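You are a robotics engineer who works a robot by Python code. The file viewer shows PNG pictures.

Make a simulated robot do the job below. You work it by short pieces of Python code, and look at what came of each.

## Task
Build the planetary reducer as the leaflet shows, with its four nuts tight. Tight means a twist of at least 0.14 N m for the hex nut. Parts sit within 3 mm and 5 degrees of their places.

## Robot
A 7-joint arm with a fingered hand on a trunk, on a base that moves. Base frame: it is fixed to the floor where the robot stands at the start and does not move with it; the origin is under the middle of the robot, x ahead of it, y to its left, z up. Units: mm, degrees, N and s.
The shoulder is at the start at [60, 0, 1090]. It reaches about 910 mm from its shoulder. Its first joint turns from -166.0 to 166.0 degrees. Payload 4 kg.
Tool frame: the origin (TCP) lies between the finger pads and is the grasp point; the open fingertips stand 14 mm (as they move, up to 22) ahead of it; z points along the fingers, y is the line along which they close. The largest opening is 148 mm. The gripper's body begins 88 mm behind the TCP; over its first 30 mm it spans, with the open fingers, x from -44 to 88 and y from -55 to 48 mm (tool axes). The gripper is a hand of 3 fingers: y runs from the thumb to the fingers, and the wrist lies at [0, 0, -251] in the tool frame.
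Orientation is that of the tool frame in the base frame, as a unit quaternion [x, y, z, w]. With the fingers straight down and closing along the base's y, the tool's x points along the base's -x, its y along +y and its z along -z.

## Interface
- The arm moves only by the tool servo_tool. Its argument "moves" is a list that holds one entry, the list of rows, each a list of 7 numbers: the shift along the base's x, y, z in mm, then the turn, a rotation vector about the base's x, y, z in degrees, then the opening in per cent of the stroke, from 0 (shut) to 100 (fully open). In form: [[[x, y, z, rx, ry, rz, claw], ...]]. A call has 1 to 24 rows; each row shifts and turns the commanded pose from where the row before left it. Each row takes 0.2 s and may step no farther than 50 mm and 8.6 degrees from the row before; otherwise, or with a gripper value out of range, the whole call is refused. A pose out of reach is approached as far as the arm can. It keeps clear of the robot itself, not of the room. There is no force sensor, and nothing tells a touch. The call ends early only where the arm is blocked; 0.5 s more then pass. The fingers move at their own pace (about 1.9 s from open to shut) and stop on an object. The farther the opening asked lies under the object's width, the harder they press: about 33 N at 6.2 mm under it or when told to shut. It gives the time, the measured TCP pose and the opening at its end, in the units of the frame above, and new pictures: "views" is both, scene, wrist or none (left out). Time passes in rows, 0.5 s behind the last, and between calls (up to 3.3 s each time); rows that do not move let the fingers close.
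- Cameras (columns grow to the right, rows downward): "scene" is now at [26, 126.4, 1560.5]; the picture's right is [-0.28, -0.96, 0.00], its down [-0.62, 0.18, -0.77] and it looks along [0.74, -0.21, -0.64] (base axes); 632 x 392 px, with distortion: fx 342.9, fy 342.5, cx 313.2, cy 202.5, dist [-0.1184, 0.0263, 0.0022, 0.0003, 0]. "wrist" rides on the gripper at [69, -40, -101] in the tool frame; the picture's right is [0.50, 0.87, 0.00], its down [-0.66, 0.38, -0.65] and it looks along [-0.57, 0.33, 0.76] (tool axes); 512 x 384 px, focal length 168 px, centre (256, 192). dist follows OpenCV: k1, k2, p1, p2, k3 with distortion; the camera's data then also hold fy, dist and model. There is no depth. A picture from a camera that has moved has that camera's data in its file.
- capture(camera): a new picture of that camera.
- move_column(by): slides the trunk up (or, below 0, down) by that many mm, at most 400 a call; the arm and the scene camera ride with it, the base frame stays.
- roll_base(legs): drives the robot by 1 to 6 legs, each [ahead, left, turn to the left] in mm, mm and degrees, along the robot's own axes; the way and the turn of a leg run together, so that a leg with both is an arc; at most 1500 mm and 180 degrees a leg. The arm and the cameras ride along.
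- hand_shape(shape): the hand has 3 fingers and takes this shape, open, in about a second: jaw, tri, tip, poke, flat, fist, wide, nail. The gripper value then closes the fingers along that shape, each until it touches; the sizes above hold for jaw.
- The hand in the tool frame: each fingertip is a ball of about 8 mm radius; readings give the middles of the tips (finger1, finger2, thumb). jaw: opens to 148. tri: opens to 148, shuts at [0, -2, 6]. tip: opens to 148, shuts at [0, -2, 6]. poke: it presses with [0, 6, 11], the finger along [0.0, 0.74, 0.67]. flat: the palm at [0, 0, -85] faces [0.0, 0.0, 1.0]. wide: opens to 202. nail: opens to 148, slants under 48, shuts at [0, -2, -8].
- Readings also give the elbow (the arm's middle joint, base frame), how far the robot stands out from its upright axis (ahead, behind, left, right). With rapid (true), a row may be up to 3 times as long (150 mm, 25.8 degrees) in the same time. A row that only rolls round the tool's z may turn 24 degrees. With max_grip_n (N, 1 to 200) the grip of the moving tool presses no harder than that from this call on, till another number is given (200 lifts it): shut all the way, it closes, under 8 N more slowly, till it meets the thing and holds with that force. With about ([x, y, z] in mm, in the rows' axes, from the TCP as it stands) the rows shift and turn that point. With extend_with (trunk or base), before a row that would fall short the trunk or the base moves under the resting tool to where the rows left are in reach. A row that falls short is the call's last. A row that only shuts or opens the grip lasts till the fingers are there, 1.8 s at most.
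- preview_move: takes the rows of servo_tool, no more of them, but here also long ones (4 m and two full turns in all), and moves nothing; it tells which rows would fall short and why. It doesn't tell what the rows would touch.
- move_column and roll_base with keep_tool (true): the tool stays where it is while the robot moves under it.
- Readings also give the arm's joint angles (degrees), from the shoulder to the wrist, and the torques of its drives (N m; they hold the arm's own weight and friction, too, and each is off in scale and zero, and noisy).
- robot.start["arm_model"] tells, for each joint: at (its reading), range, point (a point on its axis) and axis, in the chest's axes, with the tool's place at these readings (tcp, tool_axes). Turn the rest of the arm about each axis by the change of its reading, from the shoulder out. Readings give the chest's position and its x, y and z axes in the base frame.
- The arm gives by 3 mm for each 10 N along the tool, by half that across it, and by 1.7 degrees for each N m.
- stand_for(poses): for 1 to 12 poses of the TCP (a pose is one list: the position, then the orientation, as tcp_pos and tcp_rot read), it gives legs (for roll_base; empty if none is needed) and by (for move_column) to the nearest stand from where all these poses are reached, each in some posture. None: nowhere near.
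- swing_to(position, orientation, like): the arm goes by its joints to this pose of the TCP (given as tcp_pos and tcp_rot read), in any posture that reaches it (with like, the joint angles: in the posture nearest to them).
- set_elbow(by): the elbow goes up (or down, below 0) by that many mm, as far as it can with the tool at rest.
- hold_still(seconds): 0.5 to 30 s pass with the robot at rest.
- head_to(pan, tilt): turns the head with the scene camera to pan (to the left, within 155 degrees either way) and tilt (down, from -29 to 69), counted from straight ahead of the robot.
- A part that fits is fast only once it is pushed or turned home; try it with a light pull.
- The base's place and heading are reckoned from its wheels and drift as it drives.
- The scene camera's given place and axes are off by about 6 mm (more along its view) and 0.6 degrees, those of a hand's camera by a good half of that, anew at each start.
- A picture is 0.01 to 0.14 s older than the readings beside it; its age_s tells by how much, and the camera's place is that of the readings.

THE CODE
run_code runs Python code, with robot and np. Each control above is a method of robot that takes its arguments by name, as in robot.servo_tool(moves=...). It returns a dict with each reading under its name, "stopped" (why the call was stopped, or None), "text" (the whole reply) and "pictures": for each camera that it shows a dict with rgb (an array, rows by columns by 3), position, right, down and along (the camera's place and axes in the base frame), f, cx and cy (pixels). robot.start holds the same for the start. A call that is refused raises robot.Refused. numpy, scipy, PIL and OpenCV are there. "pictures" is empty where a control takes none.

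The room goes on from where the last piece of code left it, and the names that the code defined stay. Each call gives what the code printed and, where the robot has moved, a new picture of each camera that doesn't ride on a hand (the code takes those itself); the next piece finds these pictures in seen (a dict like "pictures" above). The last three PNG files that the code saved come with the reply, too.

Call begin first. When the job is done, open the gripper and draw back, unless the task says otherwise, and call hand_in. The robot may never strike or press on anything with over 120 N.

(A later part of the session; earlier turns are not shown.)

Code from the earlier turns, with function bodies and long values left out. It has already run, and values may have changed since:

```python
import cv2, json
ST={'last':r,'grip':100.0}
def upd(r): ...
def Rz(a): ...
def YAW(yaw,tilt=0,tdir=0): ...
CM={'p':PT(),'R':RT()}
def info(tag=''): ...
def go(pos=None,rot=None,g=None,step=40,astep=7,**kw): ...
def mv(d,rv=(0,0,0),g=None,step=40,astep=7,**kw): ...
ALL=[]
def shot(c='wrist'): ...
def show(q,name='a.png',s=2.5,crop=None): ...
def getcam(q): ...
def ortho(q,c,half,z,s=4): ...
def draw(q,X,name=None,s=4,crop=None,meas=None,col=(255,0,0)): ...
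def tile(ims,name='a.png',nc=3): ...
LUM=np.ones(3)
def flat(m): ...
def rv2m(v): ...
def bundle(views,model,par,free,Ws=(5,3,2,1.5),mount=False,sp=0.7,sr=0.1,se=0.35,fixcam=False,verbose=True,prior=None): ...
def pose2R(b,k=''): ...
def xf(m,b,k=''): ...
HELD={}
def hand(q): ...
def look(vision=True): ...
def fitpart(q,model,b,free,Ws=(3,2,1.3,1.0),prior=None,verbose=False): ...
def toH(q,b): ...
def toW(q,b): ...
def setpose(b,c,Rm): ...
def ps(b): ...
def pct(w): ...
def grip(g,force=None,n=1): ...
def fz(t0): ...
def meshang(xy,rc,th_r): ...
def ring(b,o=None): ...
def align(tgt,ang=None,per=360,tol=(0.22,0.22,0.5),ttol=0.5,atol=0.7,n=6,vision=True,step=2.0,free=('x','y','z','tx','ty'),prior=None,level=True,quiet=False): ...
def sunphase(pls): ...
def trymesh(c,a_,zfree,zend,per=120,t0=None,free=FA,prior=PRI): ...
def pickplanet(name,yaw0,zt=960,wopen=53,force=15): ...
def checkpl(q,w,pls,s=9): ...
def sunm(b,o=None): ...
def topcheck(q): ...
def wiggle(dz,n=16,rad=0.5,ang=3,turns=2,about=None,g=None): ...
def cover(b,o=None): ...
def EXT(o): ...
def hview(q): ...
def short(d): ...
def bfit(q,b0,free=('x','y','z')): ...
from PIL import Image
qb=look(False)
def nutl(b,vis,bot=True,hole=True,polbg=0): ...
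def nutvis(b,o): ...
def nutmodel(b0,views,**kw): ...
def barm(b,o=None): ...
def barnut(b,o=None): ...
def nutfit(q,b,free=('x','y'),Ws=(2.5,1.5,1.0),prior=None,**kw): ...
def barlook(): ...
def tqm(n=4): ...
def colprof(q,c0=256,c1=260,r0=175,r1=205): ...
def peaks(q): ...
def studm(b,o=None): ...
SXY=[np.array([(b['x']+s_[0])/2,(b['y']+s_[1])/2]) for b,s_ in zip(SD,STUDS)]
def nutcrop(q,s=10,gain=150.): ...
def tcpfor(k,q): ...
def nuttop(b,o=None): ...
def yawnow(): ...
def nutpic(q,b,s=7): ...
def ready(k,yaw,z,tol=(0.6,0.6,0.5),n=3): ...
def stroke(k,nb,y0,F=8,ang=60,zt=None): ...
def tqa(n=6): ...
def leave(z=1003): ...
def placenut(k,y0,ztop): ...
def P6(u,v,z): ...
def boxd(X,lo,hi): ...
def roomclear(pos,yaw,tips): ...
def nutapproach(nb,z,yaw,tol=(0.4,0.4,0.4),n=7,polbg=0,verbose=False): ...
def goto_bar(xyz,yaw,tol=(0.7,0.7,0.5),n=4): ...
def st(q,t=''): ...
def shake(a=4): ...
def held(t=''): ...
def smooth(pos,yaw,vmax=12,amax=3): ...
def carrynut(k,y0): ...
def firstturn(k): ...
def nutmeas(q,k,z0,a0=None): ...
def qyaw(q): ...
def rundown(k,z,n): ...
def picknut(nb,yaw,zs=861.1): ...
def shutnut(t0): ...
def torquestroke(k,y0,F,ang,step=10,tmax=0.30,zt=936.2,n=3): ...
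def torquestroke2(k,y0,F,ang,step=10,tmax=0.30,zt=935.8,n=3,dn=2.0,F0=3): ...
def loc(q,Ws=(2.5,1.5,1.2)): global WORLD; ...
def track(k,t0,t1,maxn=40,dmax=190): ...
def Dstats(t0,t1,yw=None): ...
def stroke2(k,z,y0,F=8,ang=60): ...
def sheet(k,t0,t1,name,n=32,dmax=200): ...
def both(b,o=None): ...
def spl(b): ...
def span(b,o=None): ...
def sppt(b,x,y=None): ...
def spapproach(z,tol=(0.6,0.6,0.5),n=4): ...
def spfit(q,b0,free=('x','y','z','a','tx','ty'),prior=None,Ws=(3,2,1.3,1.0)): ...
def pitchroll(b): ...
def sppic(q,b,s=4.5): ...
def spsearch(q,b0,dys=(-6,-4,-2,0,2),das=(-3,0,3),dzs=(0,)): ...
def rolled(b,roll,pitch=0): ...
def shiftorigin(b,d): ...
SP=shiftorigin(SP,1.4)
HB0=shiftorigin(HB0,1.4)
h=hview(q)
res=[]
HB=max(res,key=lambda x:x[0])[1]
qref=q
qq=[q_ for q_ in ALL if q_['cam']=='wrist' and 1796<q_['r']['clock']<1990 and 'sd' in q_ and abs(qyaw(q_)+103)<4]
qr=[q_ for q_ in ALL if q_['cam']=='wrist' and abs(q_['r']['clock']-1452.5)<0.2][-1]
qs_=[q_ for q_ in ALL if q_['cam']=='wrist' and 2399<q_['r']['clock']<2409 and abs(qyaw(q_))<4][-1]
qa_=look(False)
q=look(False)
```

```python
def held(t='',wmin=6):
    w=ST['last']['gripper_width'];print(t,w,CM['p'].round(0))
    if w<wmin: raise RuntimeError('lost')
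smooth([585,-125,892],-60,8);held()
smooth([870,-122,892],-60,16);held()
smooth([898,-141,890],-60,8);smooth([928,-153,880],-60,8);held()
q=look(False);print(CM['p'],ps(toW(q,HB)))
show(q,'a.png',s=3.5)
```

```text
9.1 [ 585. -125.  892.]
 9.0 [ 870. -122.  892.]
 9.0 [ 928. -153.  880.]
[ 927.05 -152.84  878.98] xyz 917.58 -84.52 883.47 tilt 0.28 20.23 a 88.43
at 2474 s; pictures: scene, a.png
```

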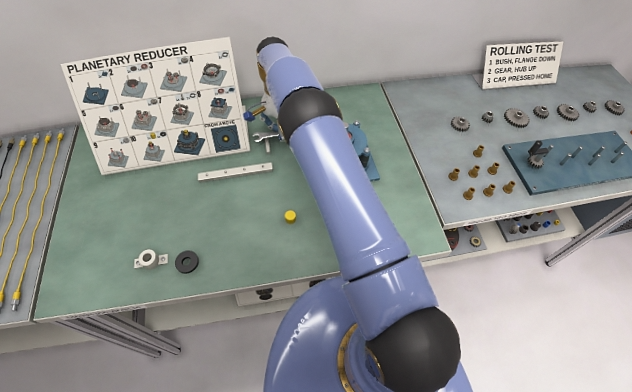

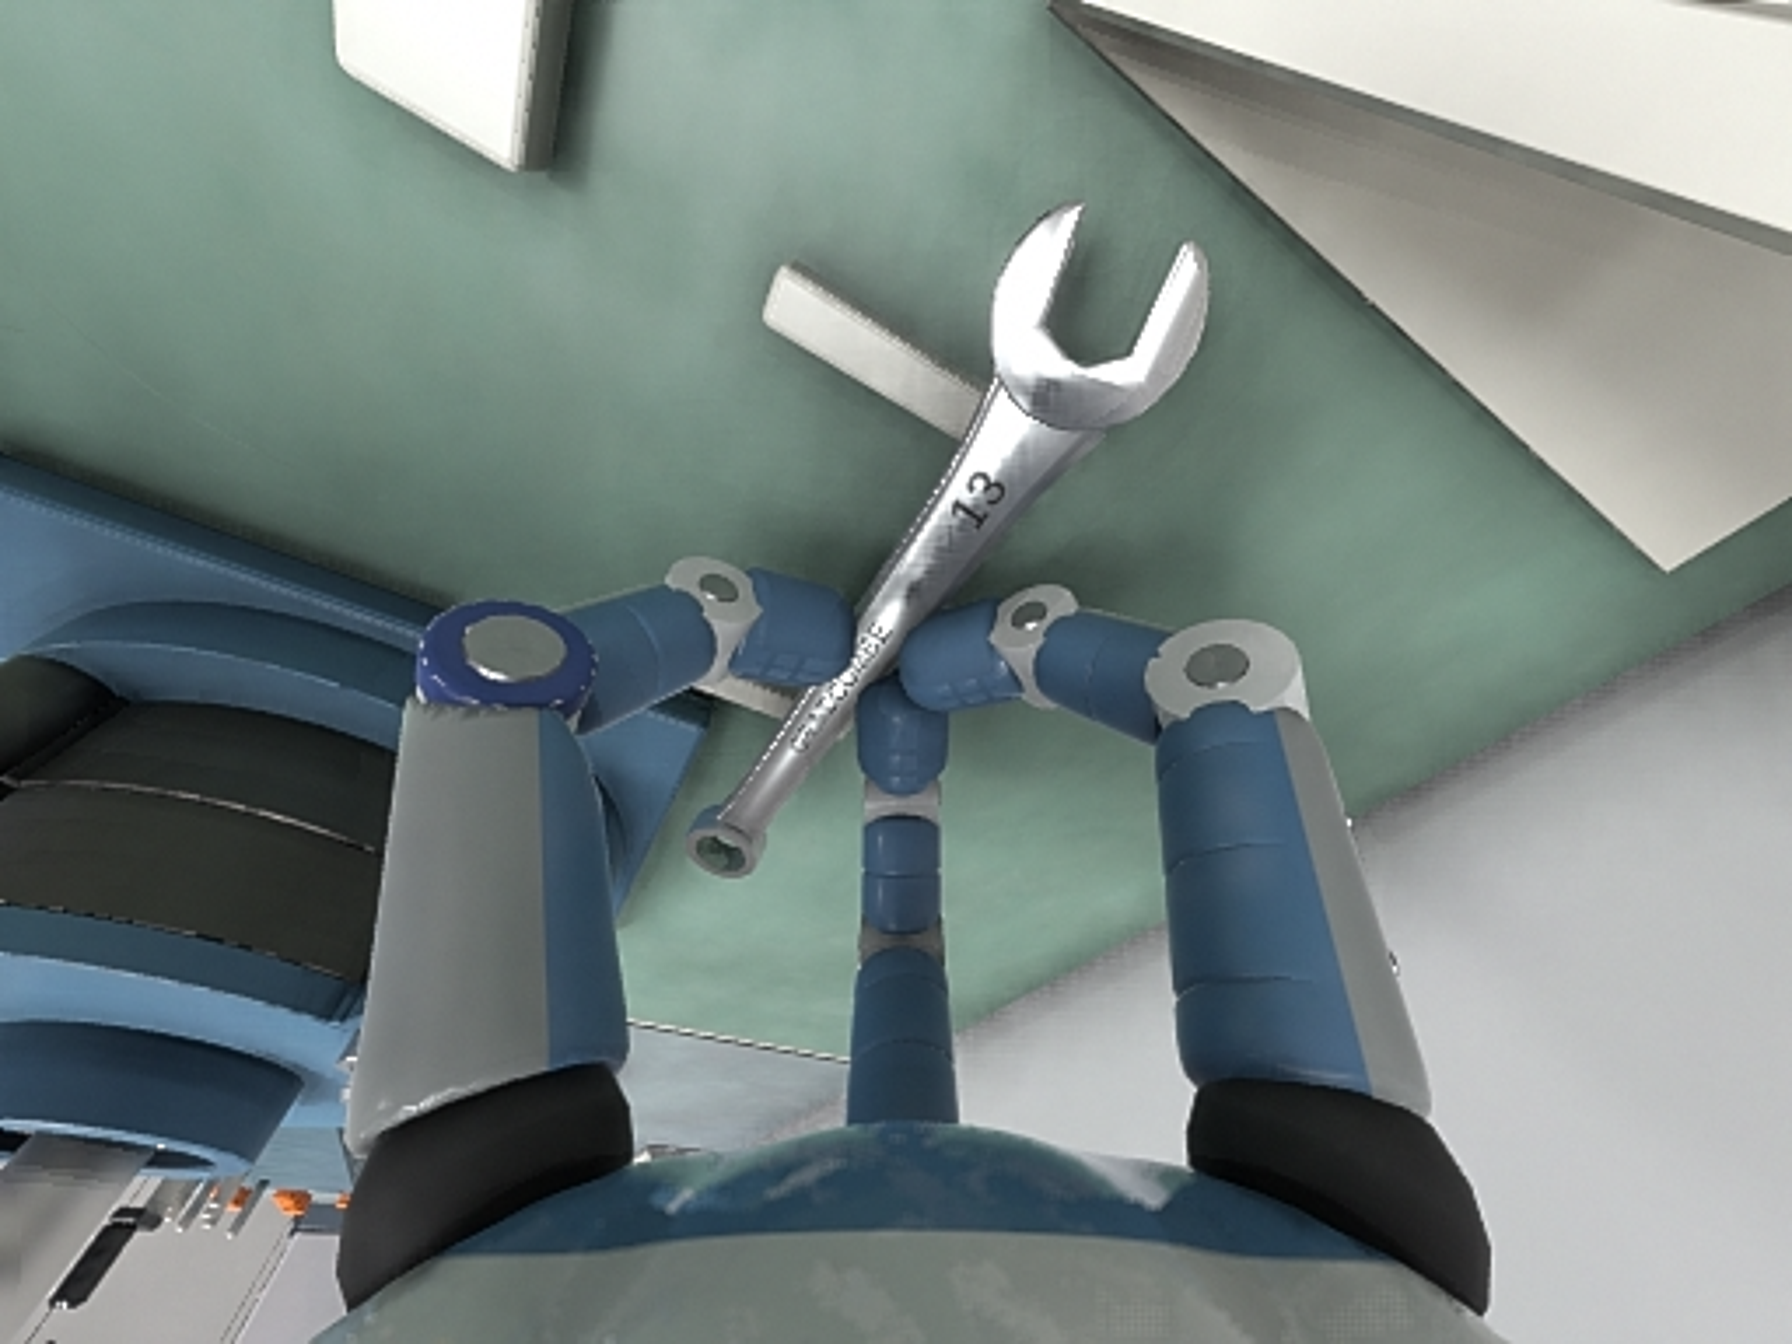

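```python
mv([0.5,0,-13],step=3);q=look(False);t0_=tqa(2).mean(0)
for k in range(8):
    mv([0,0,-1.0]);q=look(False);f=fz(t0_);print(CM['p'].round(1),f[:3].round(1),q['r']['gripper_width'])
    if f[2]>2.5 or CM['p'][2]<860.3: break
im0=cv2.resize(q['rgb'][40:260,170:370],None,fx=4.5,fy=4.5,interpolation=cv2.INTER_CUBIC)
grip(pct(40),200,2);HELD.clear()
mv([0,0,15],step=5);q=look(False)
b=dict(SP,x=918.,y=-84.5,z=865.5,a=89.,tx=0.,ty=0.)
b=fitpart(q,span,b,['x','y','a'],Ws=(4,3,2));b=fitpart(q,span,b,['x','y','z','a','tx'],Ws=(2,1.3,1),prior={'z':1.5,'tx':1});print(ps(b));SPR=dict(b)
tile([im0,draw(q,flat(span(b))[0],None,s=4.5,crop=(170,40,370,260))],'a.png',2)
```

```text
[ 927.9 -152.1  866.5] [0.5 0.  0.2] 9.0
[ 927.5 -153.   864.8] [0.1 0.4 0.2] 9.0
[ 927.3 -152.2  863.1] [ 1.1  0.4 -0.1] 8.9
[ 927.6 -152.   862.8] [-0.7 -0.4  3.2] 9.0
grip 38.3 [[24.0, 14.1, -8.6], [-25.7, 13.4, -7.5], [0.3, -28.1, -8.6]]
xyz 917.57 -81.22 866.05 tilt 0.13 0.00 a 89.28
at 2481 s; pictures: scene, a.png
```

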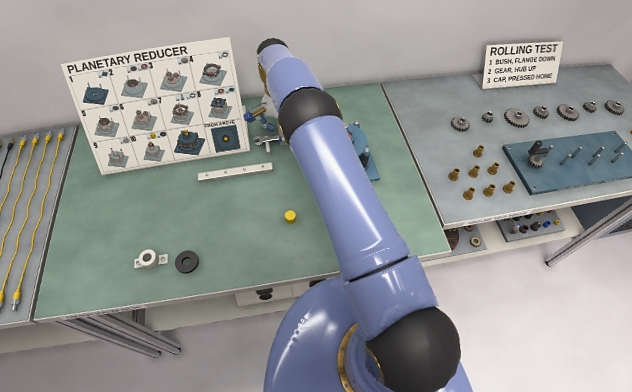

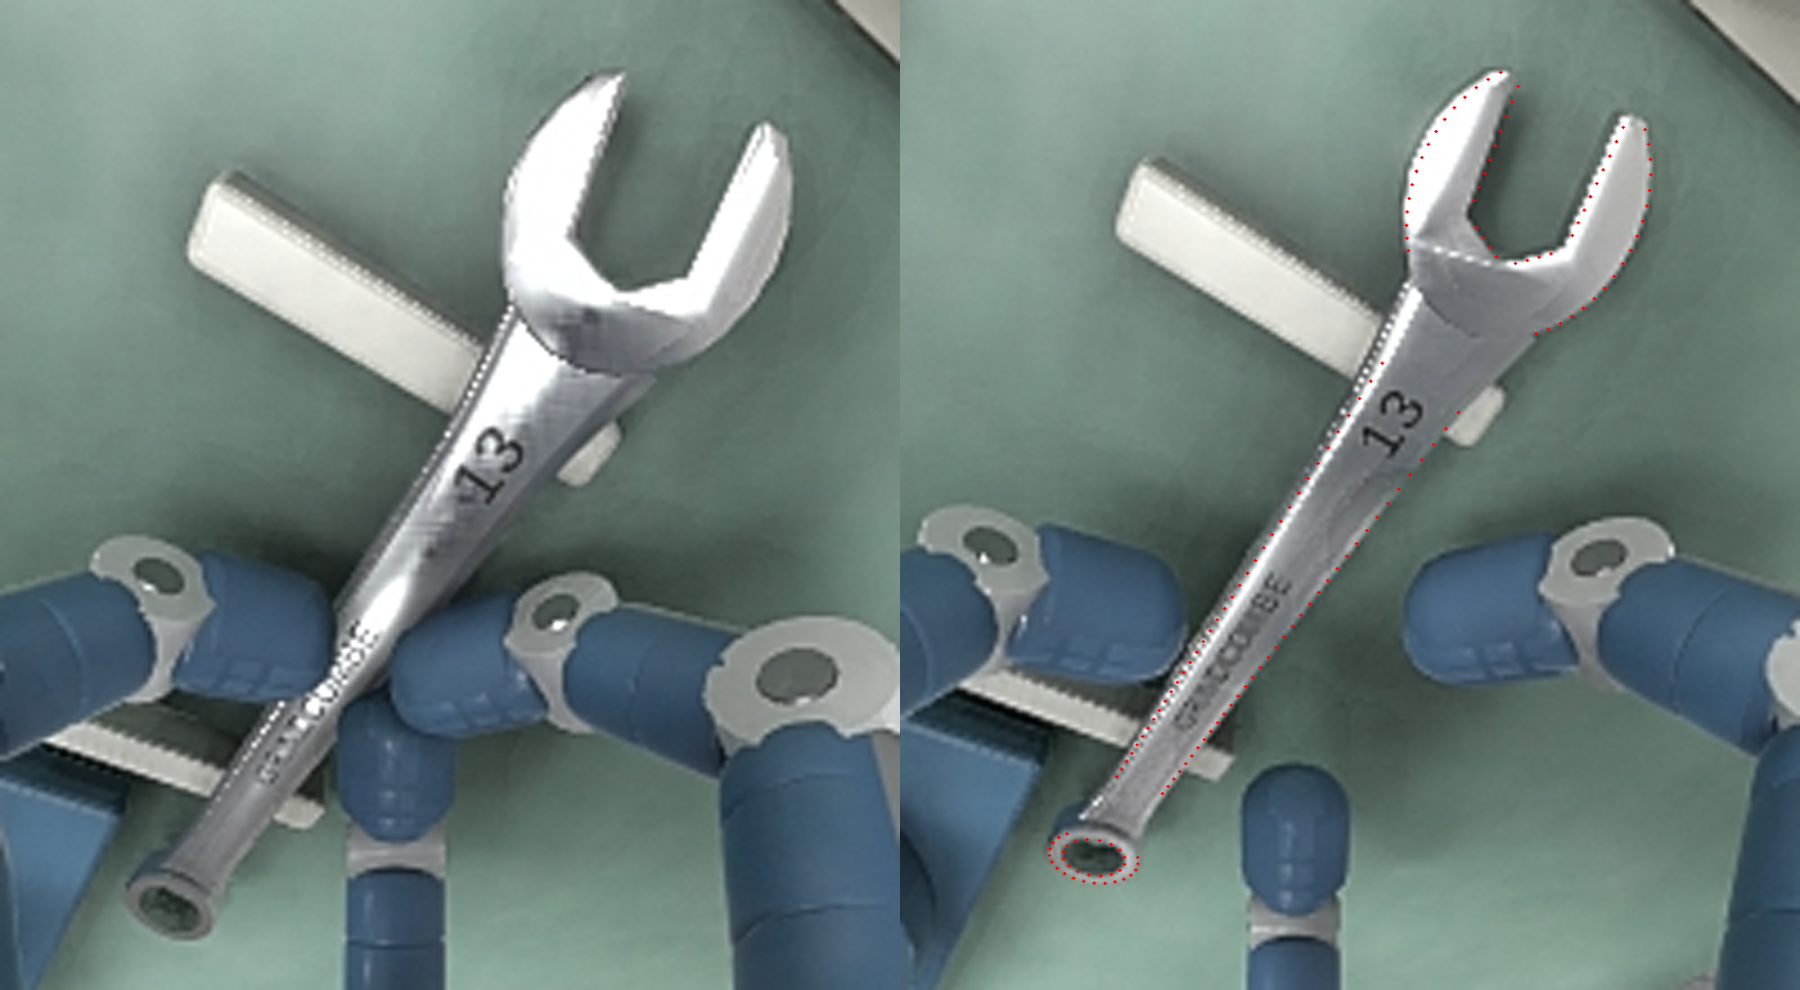

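```python
go([915,-155,930],YAW(-60),step=12);go([850,-160,1035],YAW(-60),step=20)
upd(robot.hand_shape(shape='tri'));ST['grip']=100;grip(pct(42),200,2)
go([915,-155,935],YAW(-60),step=20);go([926,-151,895],YAW(-60),step=10)
def spapproach(b0,z,off=6,x=-70,tol=(0.6,0.6,0.4),n=5):
    for i in range(n+1):
        q=look(False);b=fitpart(q,span,b0,['x','y','a'],Ws=(3,2,1.3,1));t=sppt(b,x,b0['sy']-off);e=np.array([t[0],t[1],z])-CM['p']
        er=(YAW(b['a']-150)*CM['R'].inv()).as_rotvec(degrees=True)
        if ((np.abs(e)<tol).all() and np.linalg.norm(er)<0.6) or i==n: break
        mv(np.where(np.abs(e)<1.5,0.7*e,e),er,step=3,astep=3)
    print('  ',i,e.round(2),er.round(2),ps(b));return q,b
q,b=spapproach(SPR,886,tol=(1,1,1),n=2);t0_=tqa(2).mean(0)
q,b=spapproach(SPR,869.5);print(fz(t0_)[:3].round(1))
b=fitpart(q,span,b,['x','y','z','a'],Ws=(1.5,1.2,1),prior={'z':1});print(ps(b),CM['p'],ps(toH(q,b)));HB0=toH(q,b)
im0=draw(q,flat(span(b))[0],None,s=4.5,crop=(170,30,370,250))
grip(0,6,2);grip(0,6,2);q=look(False);HB=spsearch(q,HB0,dys=(-4,-2,0,2),das=(0,));print(ps(HB),np.round(pitchroll(HB),1),HB['sc'])
def sppic(q,b,s=4.5): return draw(hview(q),flat(span(b))[0],None,s=s,crop=(170,30,370,250))
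tile([im0,sppic(q,HB)],'a.png',2)
```

```text
grip 41.0 [[24.8, 13.3, 5.8], [-23.7, 13.5, 5.9], [0.0, -28.8, 6.2]]
   2 [ 0.1  -0.67 -0.06] [0.07 0.34 0.  ] xyz 918.89 -82.14 866.05 tilt 0.13 0.00 a 89.29
   5 [ 0.74 -0.7  -0.66] [ 0.14 -0.21 -0.17] xyz 917.59 -82.01 866.05 tilt 0.13 0.00 a 89.24
[-0.2 -0.  -0.2]
xyz 917.37 -81.89 866.38 tilt 0.13 0.00 a 89.31 [ 924.38 -151.42  870.16] xyz -64.02 28.05 -3.64 tilt 0.32 0.13 a 149.90
grip 15.1 [[9.2, 6.8, 6.6], [-14.0, 7.8, 6.1], [0.0, -20.8, 6.1]]
grip 13.5 [[4.8, 5.4, 4.8], [-8.6, 5.3, 4.1], [0.7, -18.5, 6.6]]
xyz -63.02 27.34 -1.56 tilt 2.54 -0.39 a 149.27 [ 1.  -2.4] 57.62206502549236
at 2499 s; pictures: scene, a.png
```

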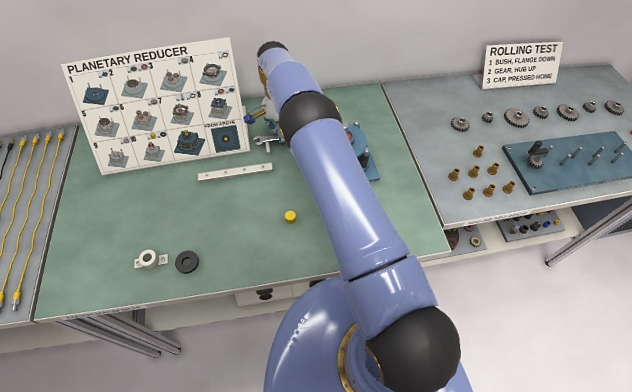

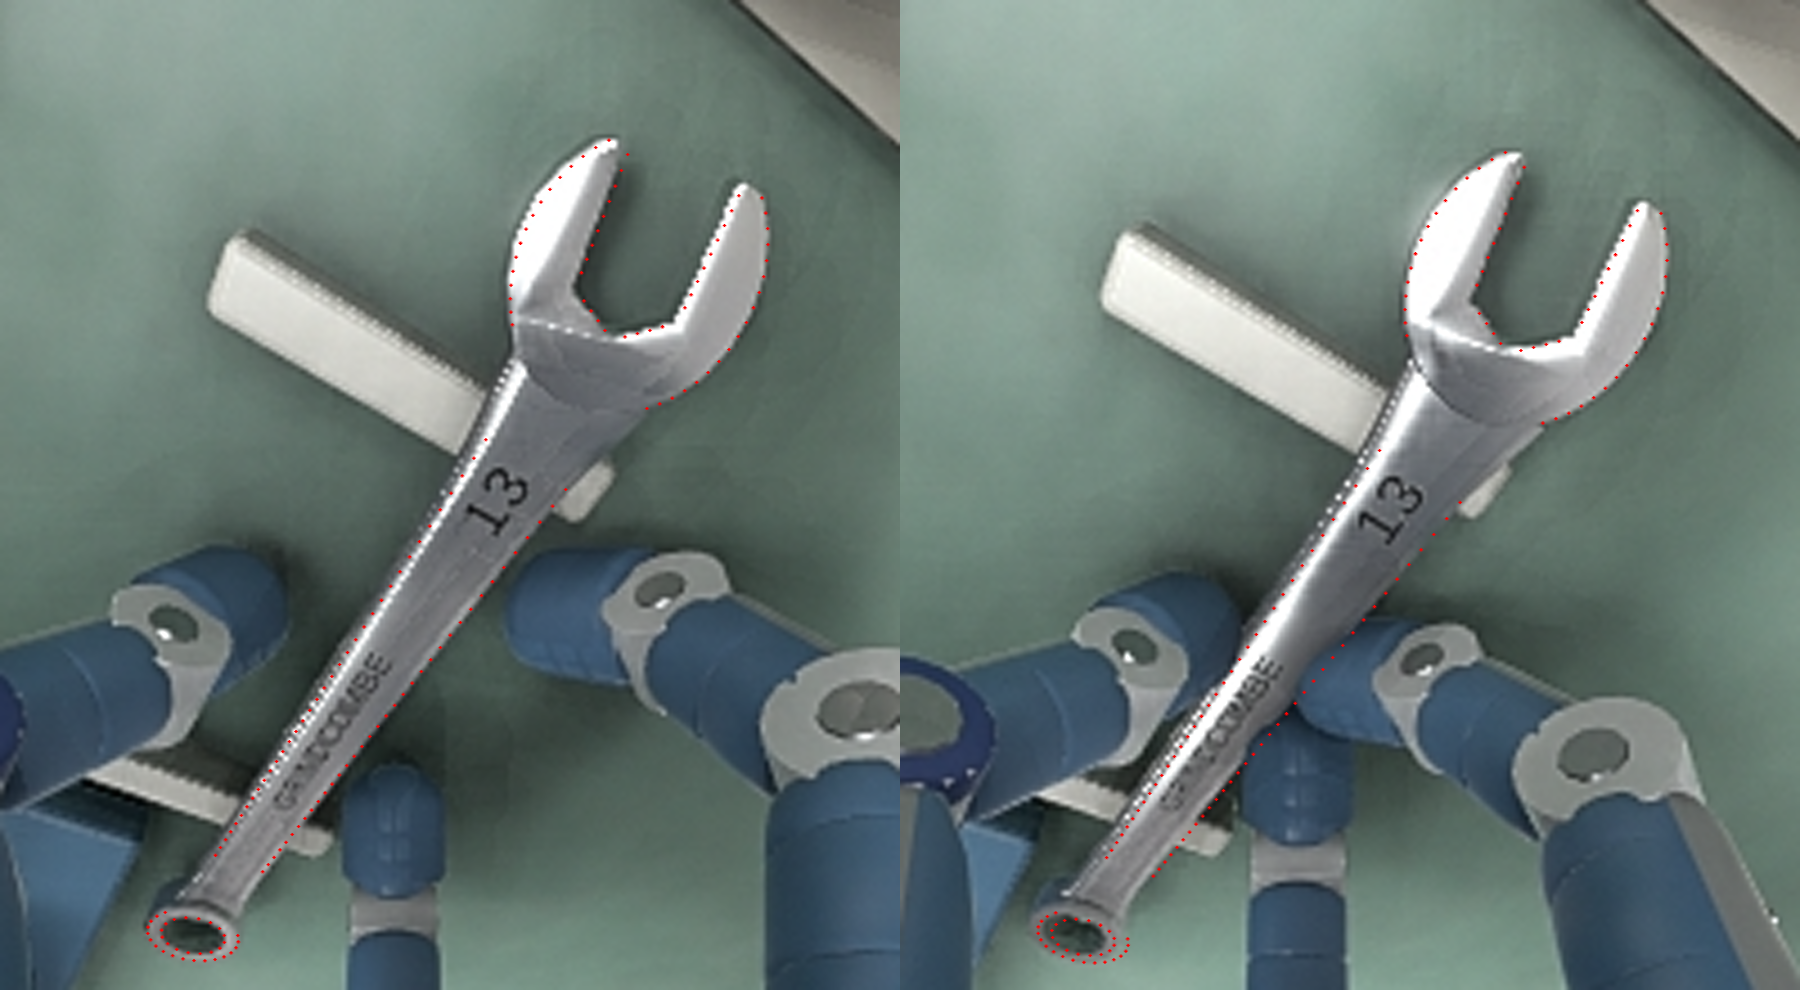

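```python
def span2(b0,views,pol=0):
    os_=[getcam(q_)[0] for q_ in views];vis=[]
    for o in os_:
        ol=pose2R(b0).T@(o-[b0['x'],b0['y'],b0['z']]);vv_=[]
        for X,Tn,_,lab in spl(b0):
            nrm=np.stack([Tn[:,1],-Tn[:,0],0*Tn[:,0]],1)*(-1 if lab=='ri' else 1);d=ol-X;d/=np.linalg.norm(d,axis=1)[:,None]
            vv_.append((nrm*d).sum(1)>0.18)
        vis.append(vv_)
    def m(b,o=None):
        i=0 if o is None else int(np.argmin([np.linalg.norm(o-x) for x in os_]));out=[]
        for (X,Tn,p_,lab),v in zip(spl(b),vis[i]):
            if (~v).any(): out.append((X[~v],Tn[~v],p_,lab))
            if v.any() and lab!='ri':
                h=b['hs'] if lab=='s' else b['hg'] if lab=='r' else b['hh']
                out.append((X[v]-[0,0,h],Tn[v],0*LUM,lab+'b'))
            if v.any() and lab in('r','ri'): out.append((X[v],Tn[v],p_,lab))
        return xf(out,b)
    return m
print([ (e[3],np.round(e[1][0],1)) for e in spl(SP)])
flatv=[q_ for q_ in ALL if q_['cam']=='wrist' and 2480<q_['r']['clock']<2496 and q_['r']['gripper_width']>30 and hand(q_)[0][2]<890]
print(len(flatv))
S2=dict(SPR,hs=4.2,hg=9.,hh=5.2)
fv=flatv[::2]
S2=bundle(fv,span2(S2,fv),S2,['x','y','z','a'],Ws=(2,1.5),verbose=False)
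S2=bundle(fv,span2(S2,fv),S2,['x','y','z','a','jw','ja','hx','hy','hr','sy','w0','w1','hs','hh','hg','rr','ri','zr'],Ws=(1.5,1.2,1.0),prior={'z':0.4,'zr':0.3})
im0=draw(fv[-1],flat(span2(S2,[fv[-1]])(S2))[0],None,s=4.5,crop=(170,30,370,250))
grip(0,18,2);mv([0,0,6],step=2);q=look(False);print(q['r']['fingertips'],q['r']['gripper_width'],CM['p'])
tile([im0,cv2.resize(q['rgb'][30:250,170:370],None,fx=4.5,fy=4.5,interpolation=cv2.INTER_CUBIC)],'a.png',2)
```

```text
[('j1', array([-1. , -0.3,  0. ])), ('j2', array([1. , 0.3, 0. ])), ('v', array([-0.3, -1. ,  0. ])), ('v', array([ 0.7, -0.7,  0. ])), ('h', array([-0.8,  0.6,  0. ])), ('h', array([ 0.7, -0.7, -0. ])), ('s', array([-1., -0.,  0.])), ('s', array([ 1., -0.,  0.])), ('r', array([-0.8,  0.5,  0. ])), ('ri', array([-0.2,  1. ,  0. ]))]
7
x=917.90(0.41) y=-80.71(0.40) z=866.27(0.30) a=89.62(0.08) jw=14.57(0.23) ja=16.85(0.72) hx=-3.02(0.23) hy=0.65(0.13) hr=14.79(0.05) sy=-1.41(0.21) w0=7.80(0.12) w1=5.94(0.09) hs=-1.69(0.68) hh=0.52(0.94) hg=9.00(0.41) rr=9.92(0.11) ri=7.07(0.10) zr=3.42(0.22) | n,med [160.5    0.13]
grip 13.4 [[3.9, 5.1, 5.2], [-6.3, 4.8, 4.3], [0.7, -18.5, 6.6]]
[[3.9, 5.1, 5.2], [-7.3, 4.3, 3.3], [0.7, -18.5, 6.6]] 13.0 [ 925.79 -152.83  874.84]
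at 2501 s; pictures: scene, a.png
```

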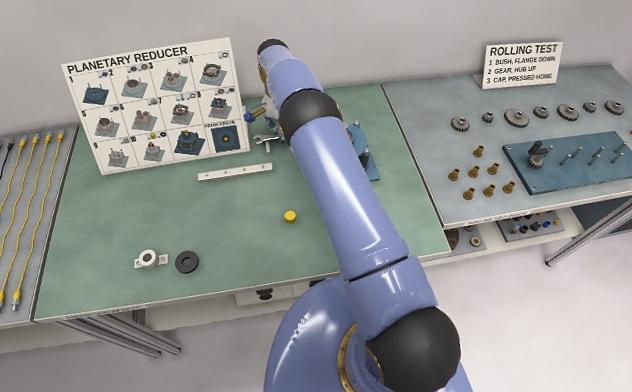

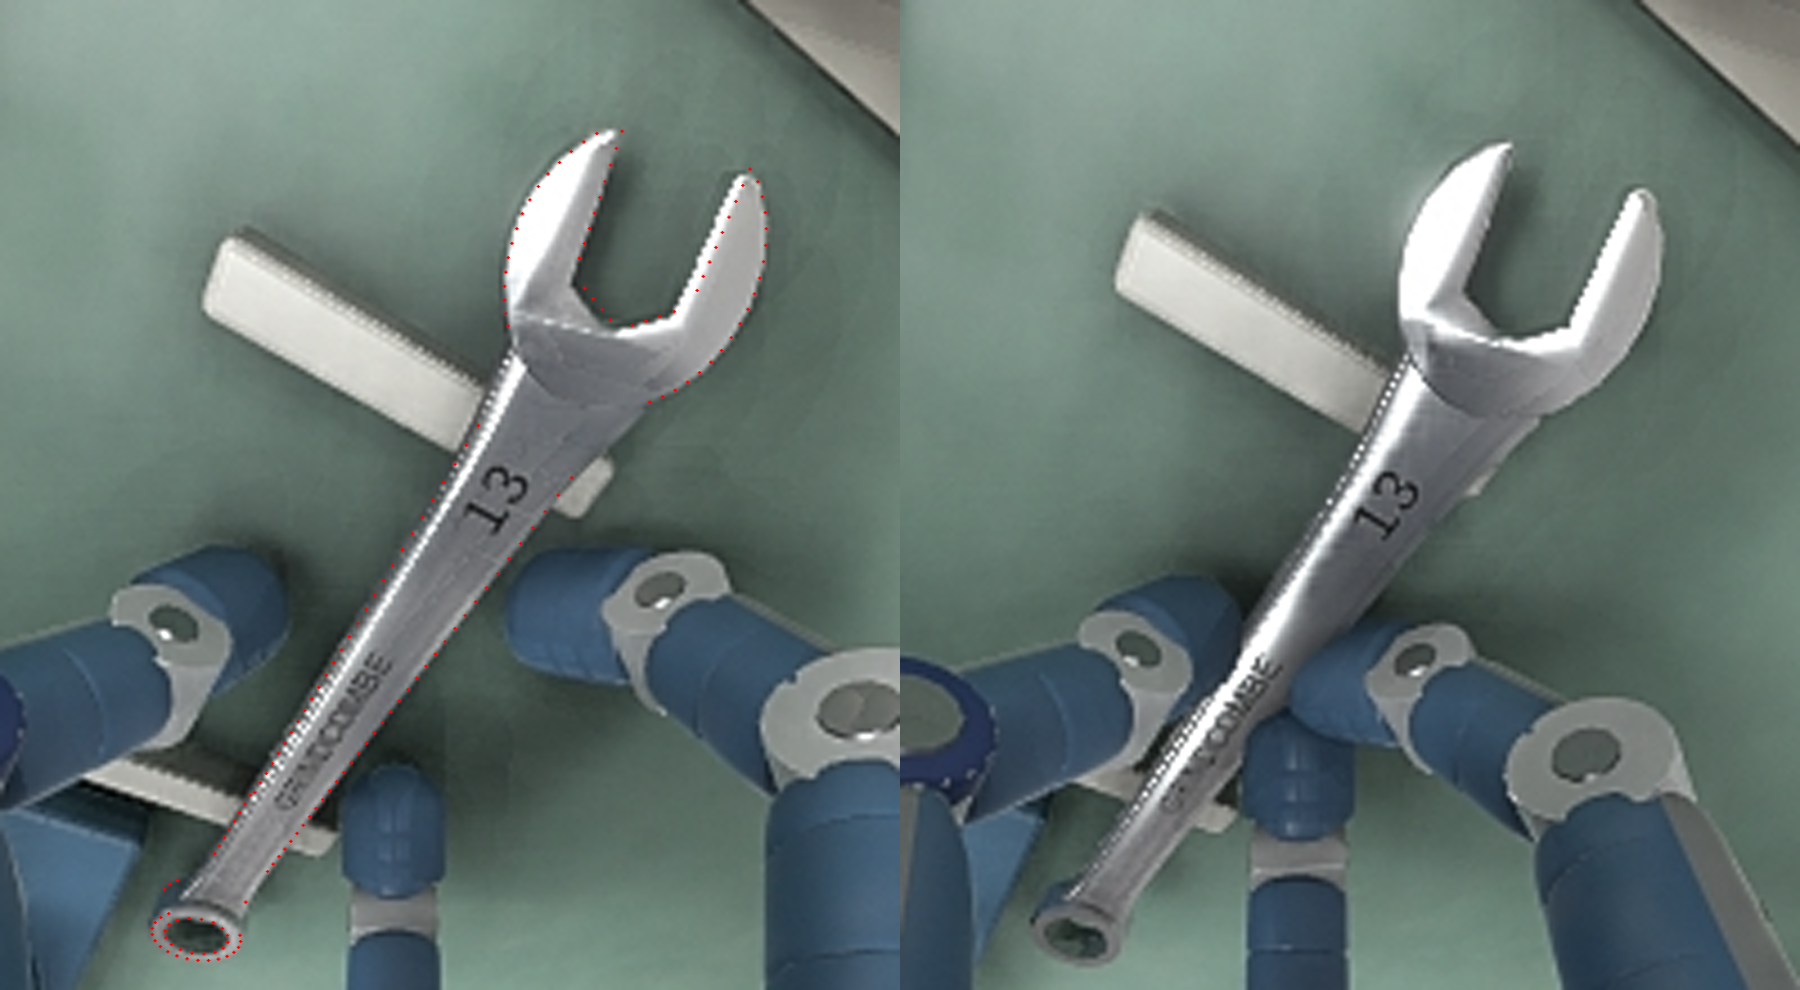

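```python
import inspect
print(HB, HB0, SP)
info()
```

```text
{'x': np.float64(-63.01800591552019), 'y': np.float64(27.34435412458892), 'z': np.float64(-1.5606042751467704), 'a': np.float64(149.27282758472597), 'tx': np.float64(2.538055105115759), 'ty': np.float64(-0.38578972794228894), 'ja': np.float64(14.752409041560924), 'jw': 13.5, 'hx': np.float64(-1.6344556174901574), 'hy': 0.0, 'hr': np.float64(14.741678515138744), 'sy': np.float64(-2.4659334962837396), 'L': np.float64(151.11649318110094), 'zs': np.float64(-0.02684035604828242), 'w0': np.float64(6.836755971223171), 'w1': np.float64(5.3950333971484845), 'zr': np.float64(3.4690453791953684), 'rr': np.float64(10.269240980208622), 'ri': np.float64(7.19321151955569), 'sc': np.float64(57.62206502549236)} {'x': np.float64(-64.01687329300822), 'y': np.float64(28.051957593797226), 'z': np.float64(-3.639416212536205), 'a': np.float64(149.89981089649473), 'tx': np.float64(0.31735440930683084), 'ty': np.float64(0.13103047321595657), 'ja': np.float64(14.752409041560924), 'jw': 13.5, 'hx': np.float64(-1.6344556174901574), 'hy': 0.0, 'hr': np.float64(14.741678515138744), 'sy': np.float64(-2.4659334962837396), 'L': np.float64(151.11649318110094), 'zs': np.float64(-0.02684035604828242), 'w0': np.float64(6.836755971223171), 'w1': np.float64(5.3950333971484845), 'zr': np.float64(3.4690453791953684), 'rr': np.float64(10.269240980208622), 'ri': np.float64(7.19321151955569)} {'x': np.float64(568.2574499623527), 'y': np.float64(-59.55174234375265), 'z': np.float64(855.5843609143195), 'a': np.float64(90.01158522646172), 'tx': 0.0, 'ty': 0.0, 'ja': np.float64(14.752409041560924), 'jw': 13.5, 'hx': np.float64(-1.6344556174901574), 'hy': 0.0, 'hr': np.float64(14.741678515138744), 'sy': np.float64(-2.4659334962837396), 'L': np.float64(151.11649318110094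), 'zs': np.float64(-0.02684035604828242), 'w0': np.float64(6.836755971223171), 'w1': np.float64(5.3950333971484845), 'zr': np.float64(3.4690453791953684), 'rr': np.float64(10.269240980208622), 'ri': np.float64(7.19321151955569)}
 t 2501.0 cmd [ 925.8 -152.8  874.8] err [-0.3  0.   0.5] rot err [-0.06  0.01  0.01] w 13.0 J [-13.5, 73.4, -13.1, 40.1, 13.5, 67.7, 4.9] cz 1154.5
at 2501 s; pictures: none, as the robot has not moved
```

```python
from PIL import Image
q=shot(); s_=shot('scene')
Image.fromarray(q['rgb']).resize((1024,768),Image.LANCZOS).save('w.png')
Image.fromarray(s_['rgb']).resize((1264,784),Image.LANCZOS).save('s.png')
print(q['r']['fingertips'])
```

```text
[[3.9, 5.1, 5.2], [-7.3, 4.3, 3.3], [0.7, -18.5, 6.6]]
at 2501 s; pictures: w.png, s.png
```

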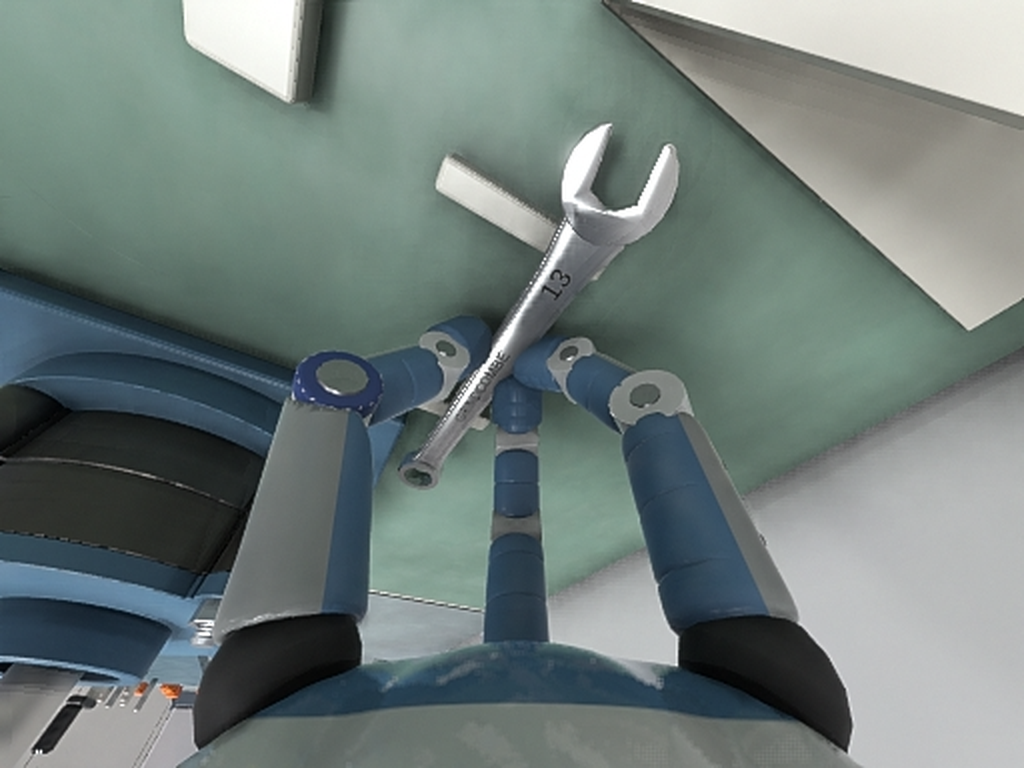

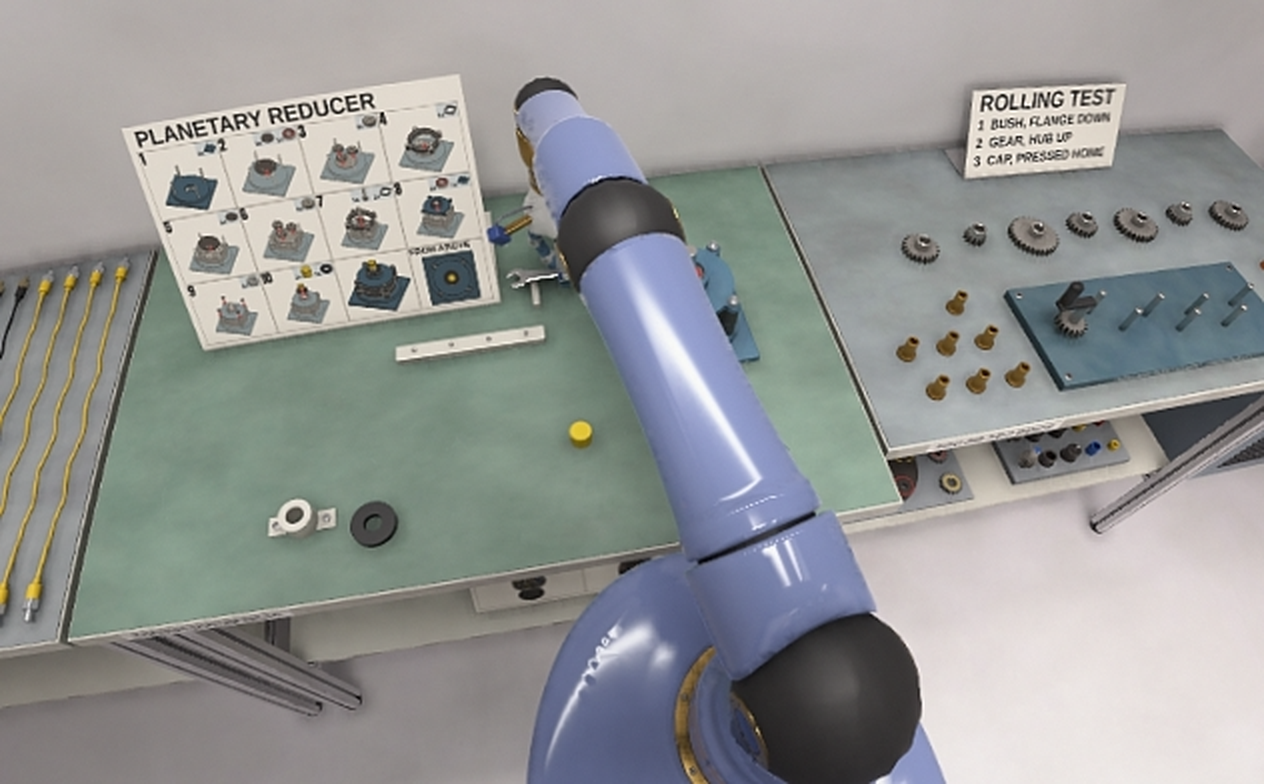

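```python
smooth([925.8,-152.8,915],-60,vmax=6)
smooth([915,-190,1010],-60,vmax=12);held('up')
q=look(True);hb=spfit(q,HB);print(ps(hb))
smooth([930,-215,1010],10,vmax=12);held('turn')
smooth([905,-190,1000],80,vmax=12);held('turn')
q=look(True);hb=spfit(q,HB);print(ps(hb),q.get('sd'))
show(q,'a.png',2)
tile([sppic(q,hb)],'b.png',1)
info()
```

```text
up 13.1 [ 915. -190. 1010.]
xyz -64.07 26.51 -1.82 tilt 2.10 -1.55 a 150.04
turn 13.2 [ 930. -215. 1010.]
turn 13.2 [ 905. -190. 1000.]
xyz -63.19 26.25 -1.17 tilt 4.62 -1.64 a 149.69 [0.16 0.12 0.25 0.05 0.05 0.04]
 t 2514.0 cmd [ 904.5 -189.9  999.7] err [-1.6 -0.8  1.3] rot err [-0.06  0.12  0.06] w 13.2 J [-2.6, 56.1, 7.9, 51.5, -6.7, 73.0, -131.1] cz 1154.5
at 2514 s; pictures: scene, a.png, b.png
```

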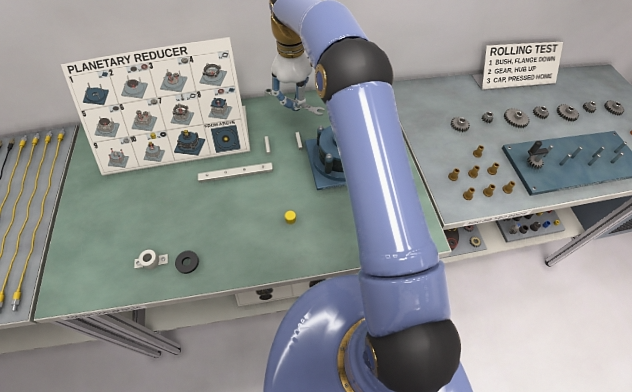

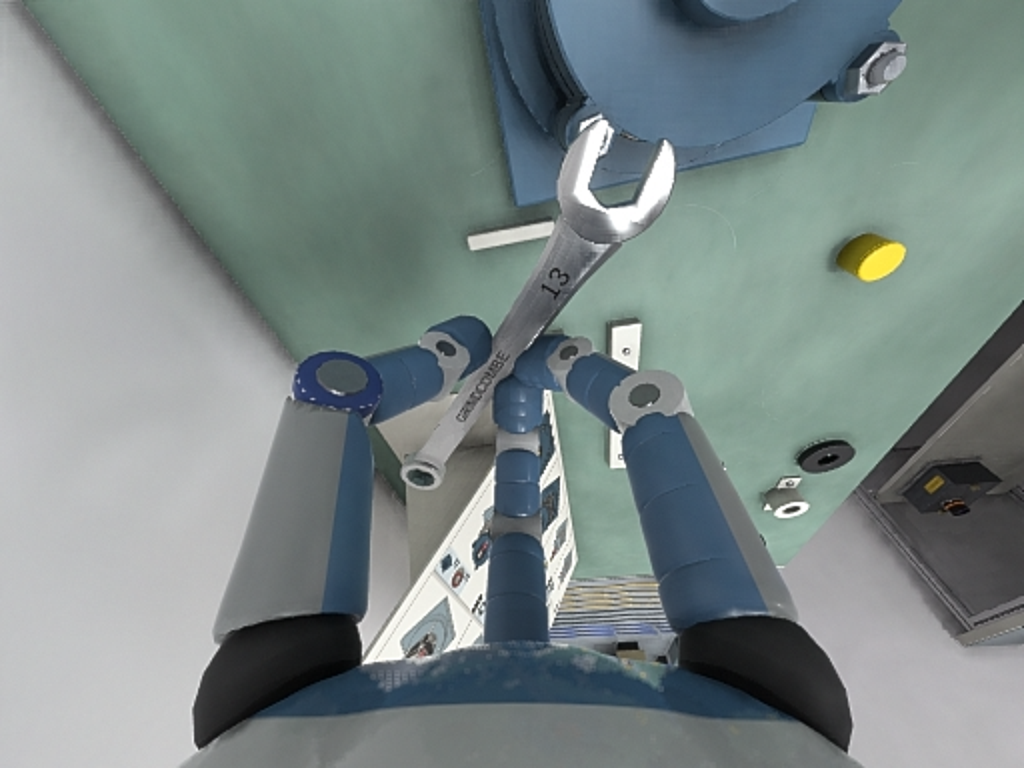

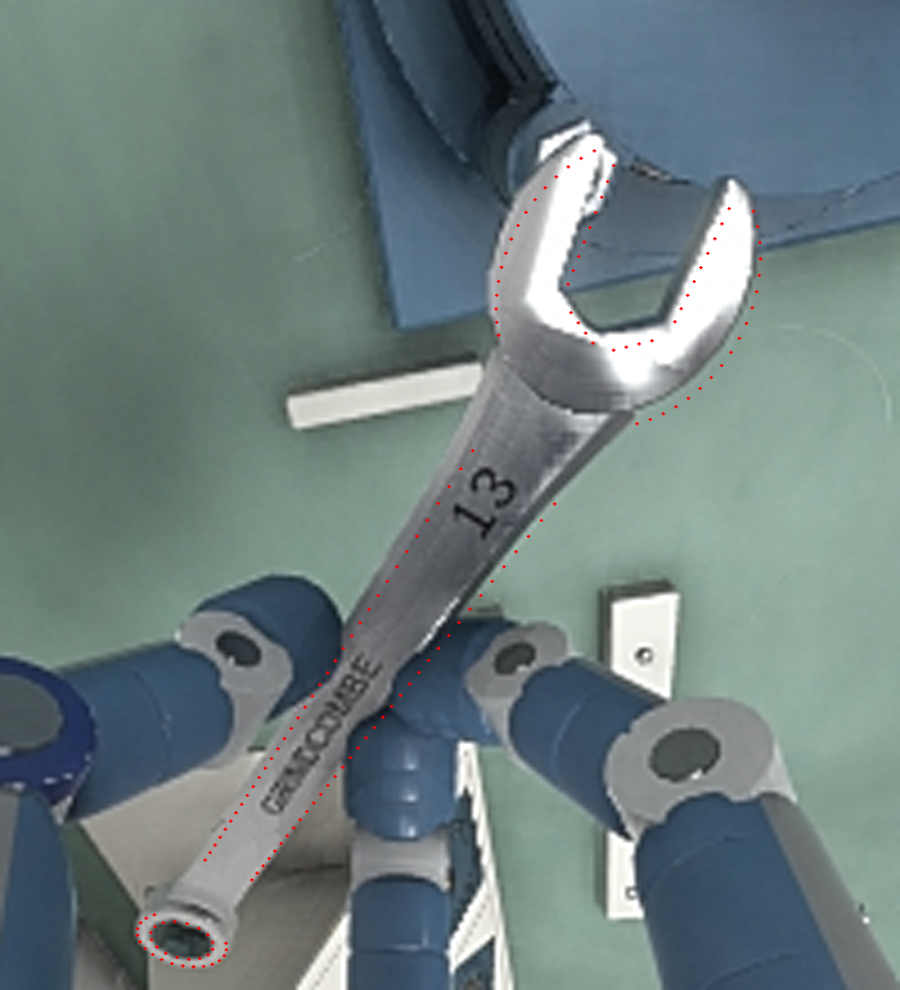

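```python
JW=dict(x=-63.9,y=26.4,z=-2.2,a=150.3)   # jaw in the hand frame
def jawpose(k,dist,ztop,yaw,lat=0):
    od=np.radians(yaw+JW['a']+14.75);o=np.array([np.cos(od),np.sin(od),0]);l=np.array([-o[1],o[0],0])
    return np.array([*SXY[k],ztop])-dist*o+lat*l-Rz(yaw).apply([JW['x'],JW['y'],JW['z']])
p=jawpose(0,26,966,146);print(p)
smooth([p[0],p[1],1000],146,vmax=12);held()
smooth(p,146,vmax=8)
q=look(True);print(q.get('sd'));hb=spfit(q,HB);print(ps(hb))
b=nutmeas(q,0,942);print(ps(b),'flats',(b['a']+30)%60,b['sc'])
show(q,'a.png',2);tile([sppic(q,hb),nutpic(q,b,12)],'b.png',2);info()
```

```text
[ 808.86 -174.43  968.2 ]
 13.1 [ 809. -174. 1000.]
[0.12 0.08 0.17 0.04 0.05 0.04]
xyz -64.06 27.27 -1.65 tilt 1.23 -0.34 a 149.02
xyz 864.15 -251.70 942.77 tilt 0.00 0.00 a 9.64 flats 39.63938187129429 15.196698147206913
 t 2519.2 cmd [ 807.8 -175.5  967.3] err [-1.2 -0.6  0.3] rot err [ 0.03  0.08 -0.06] w 13.1 J [22.8, 51.1, 49.8, 87.3, -42.4, 61.9, -169.1] cz 1154.2
at 2519 s; pictures: scene, a.png, b.png
```

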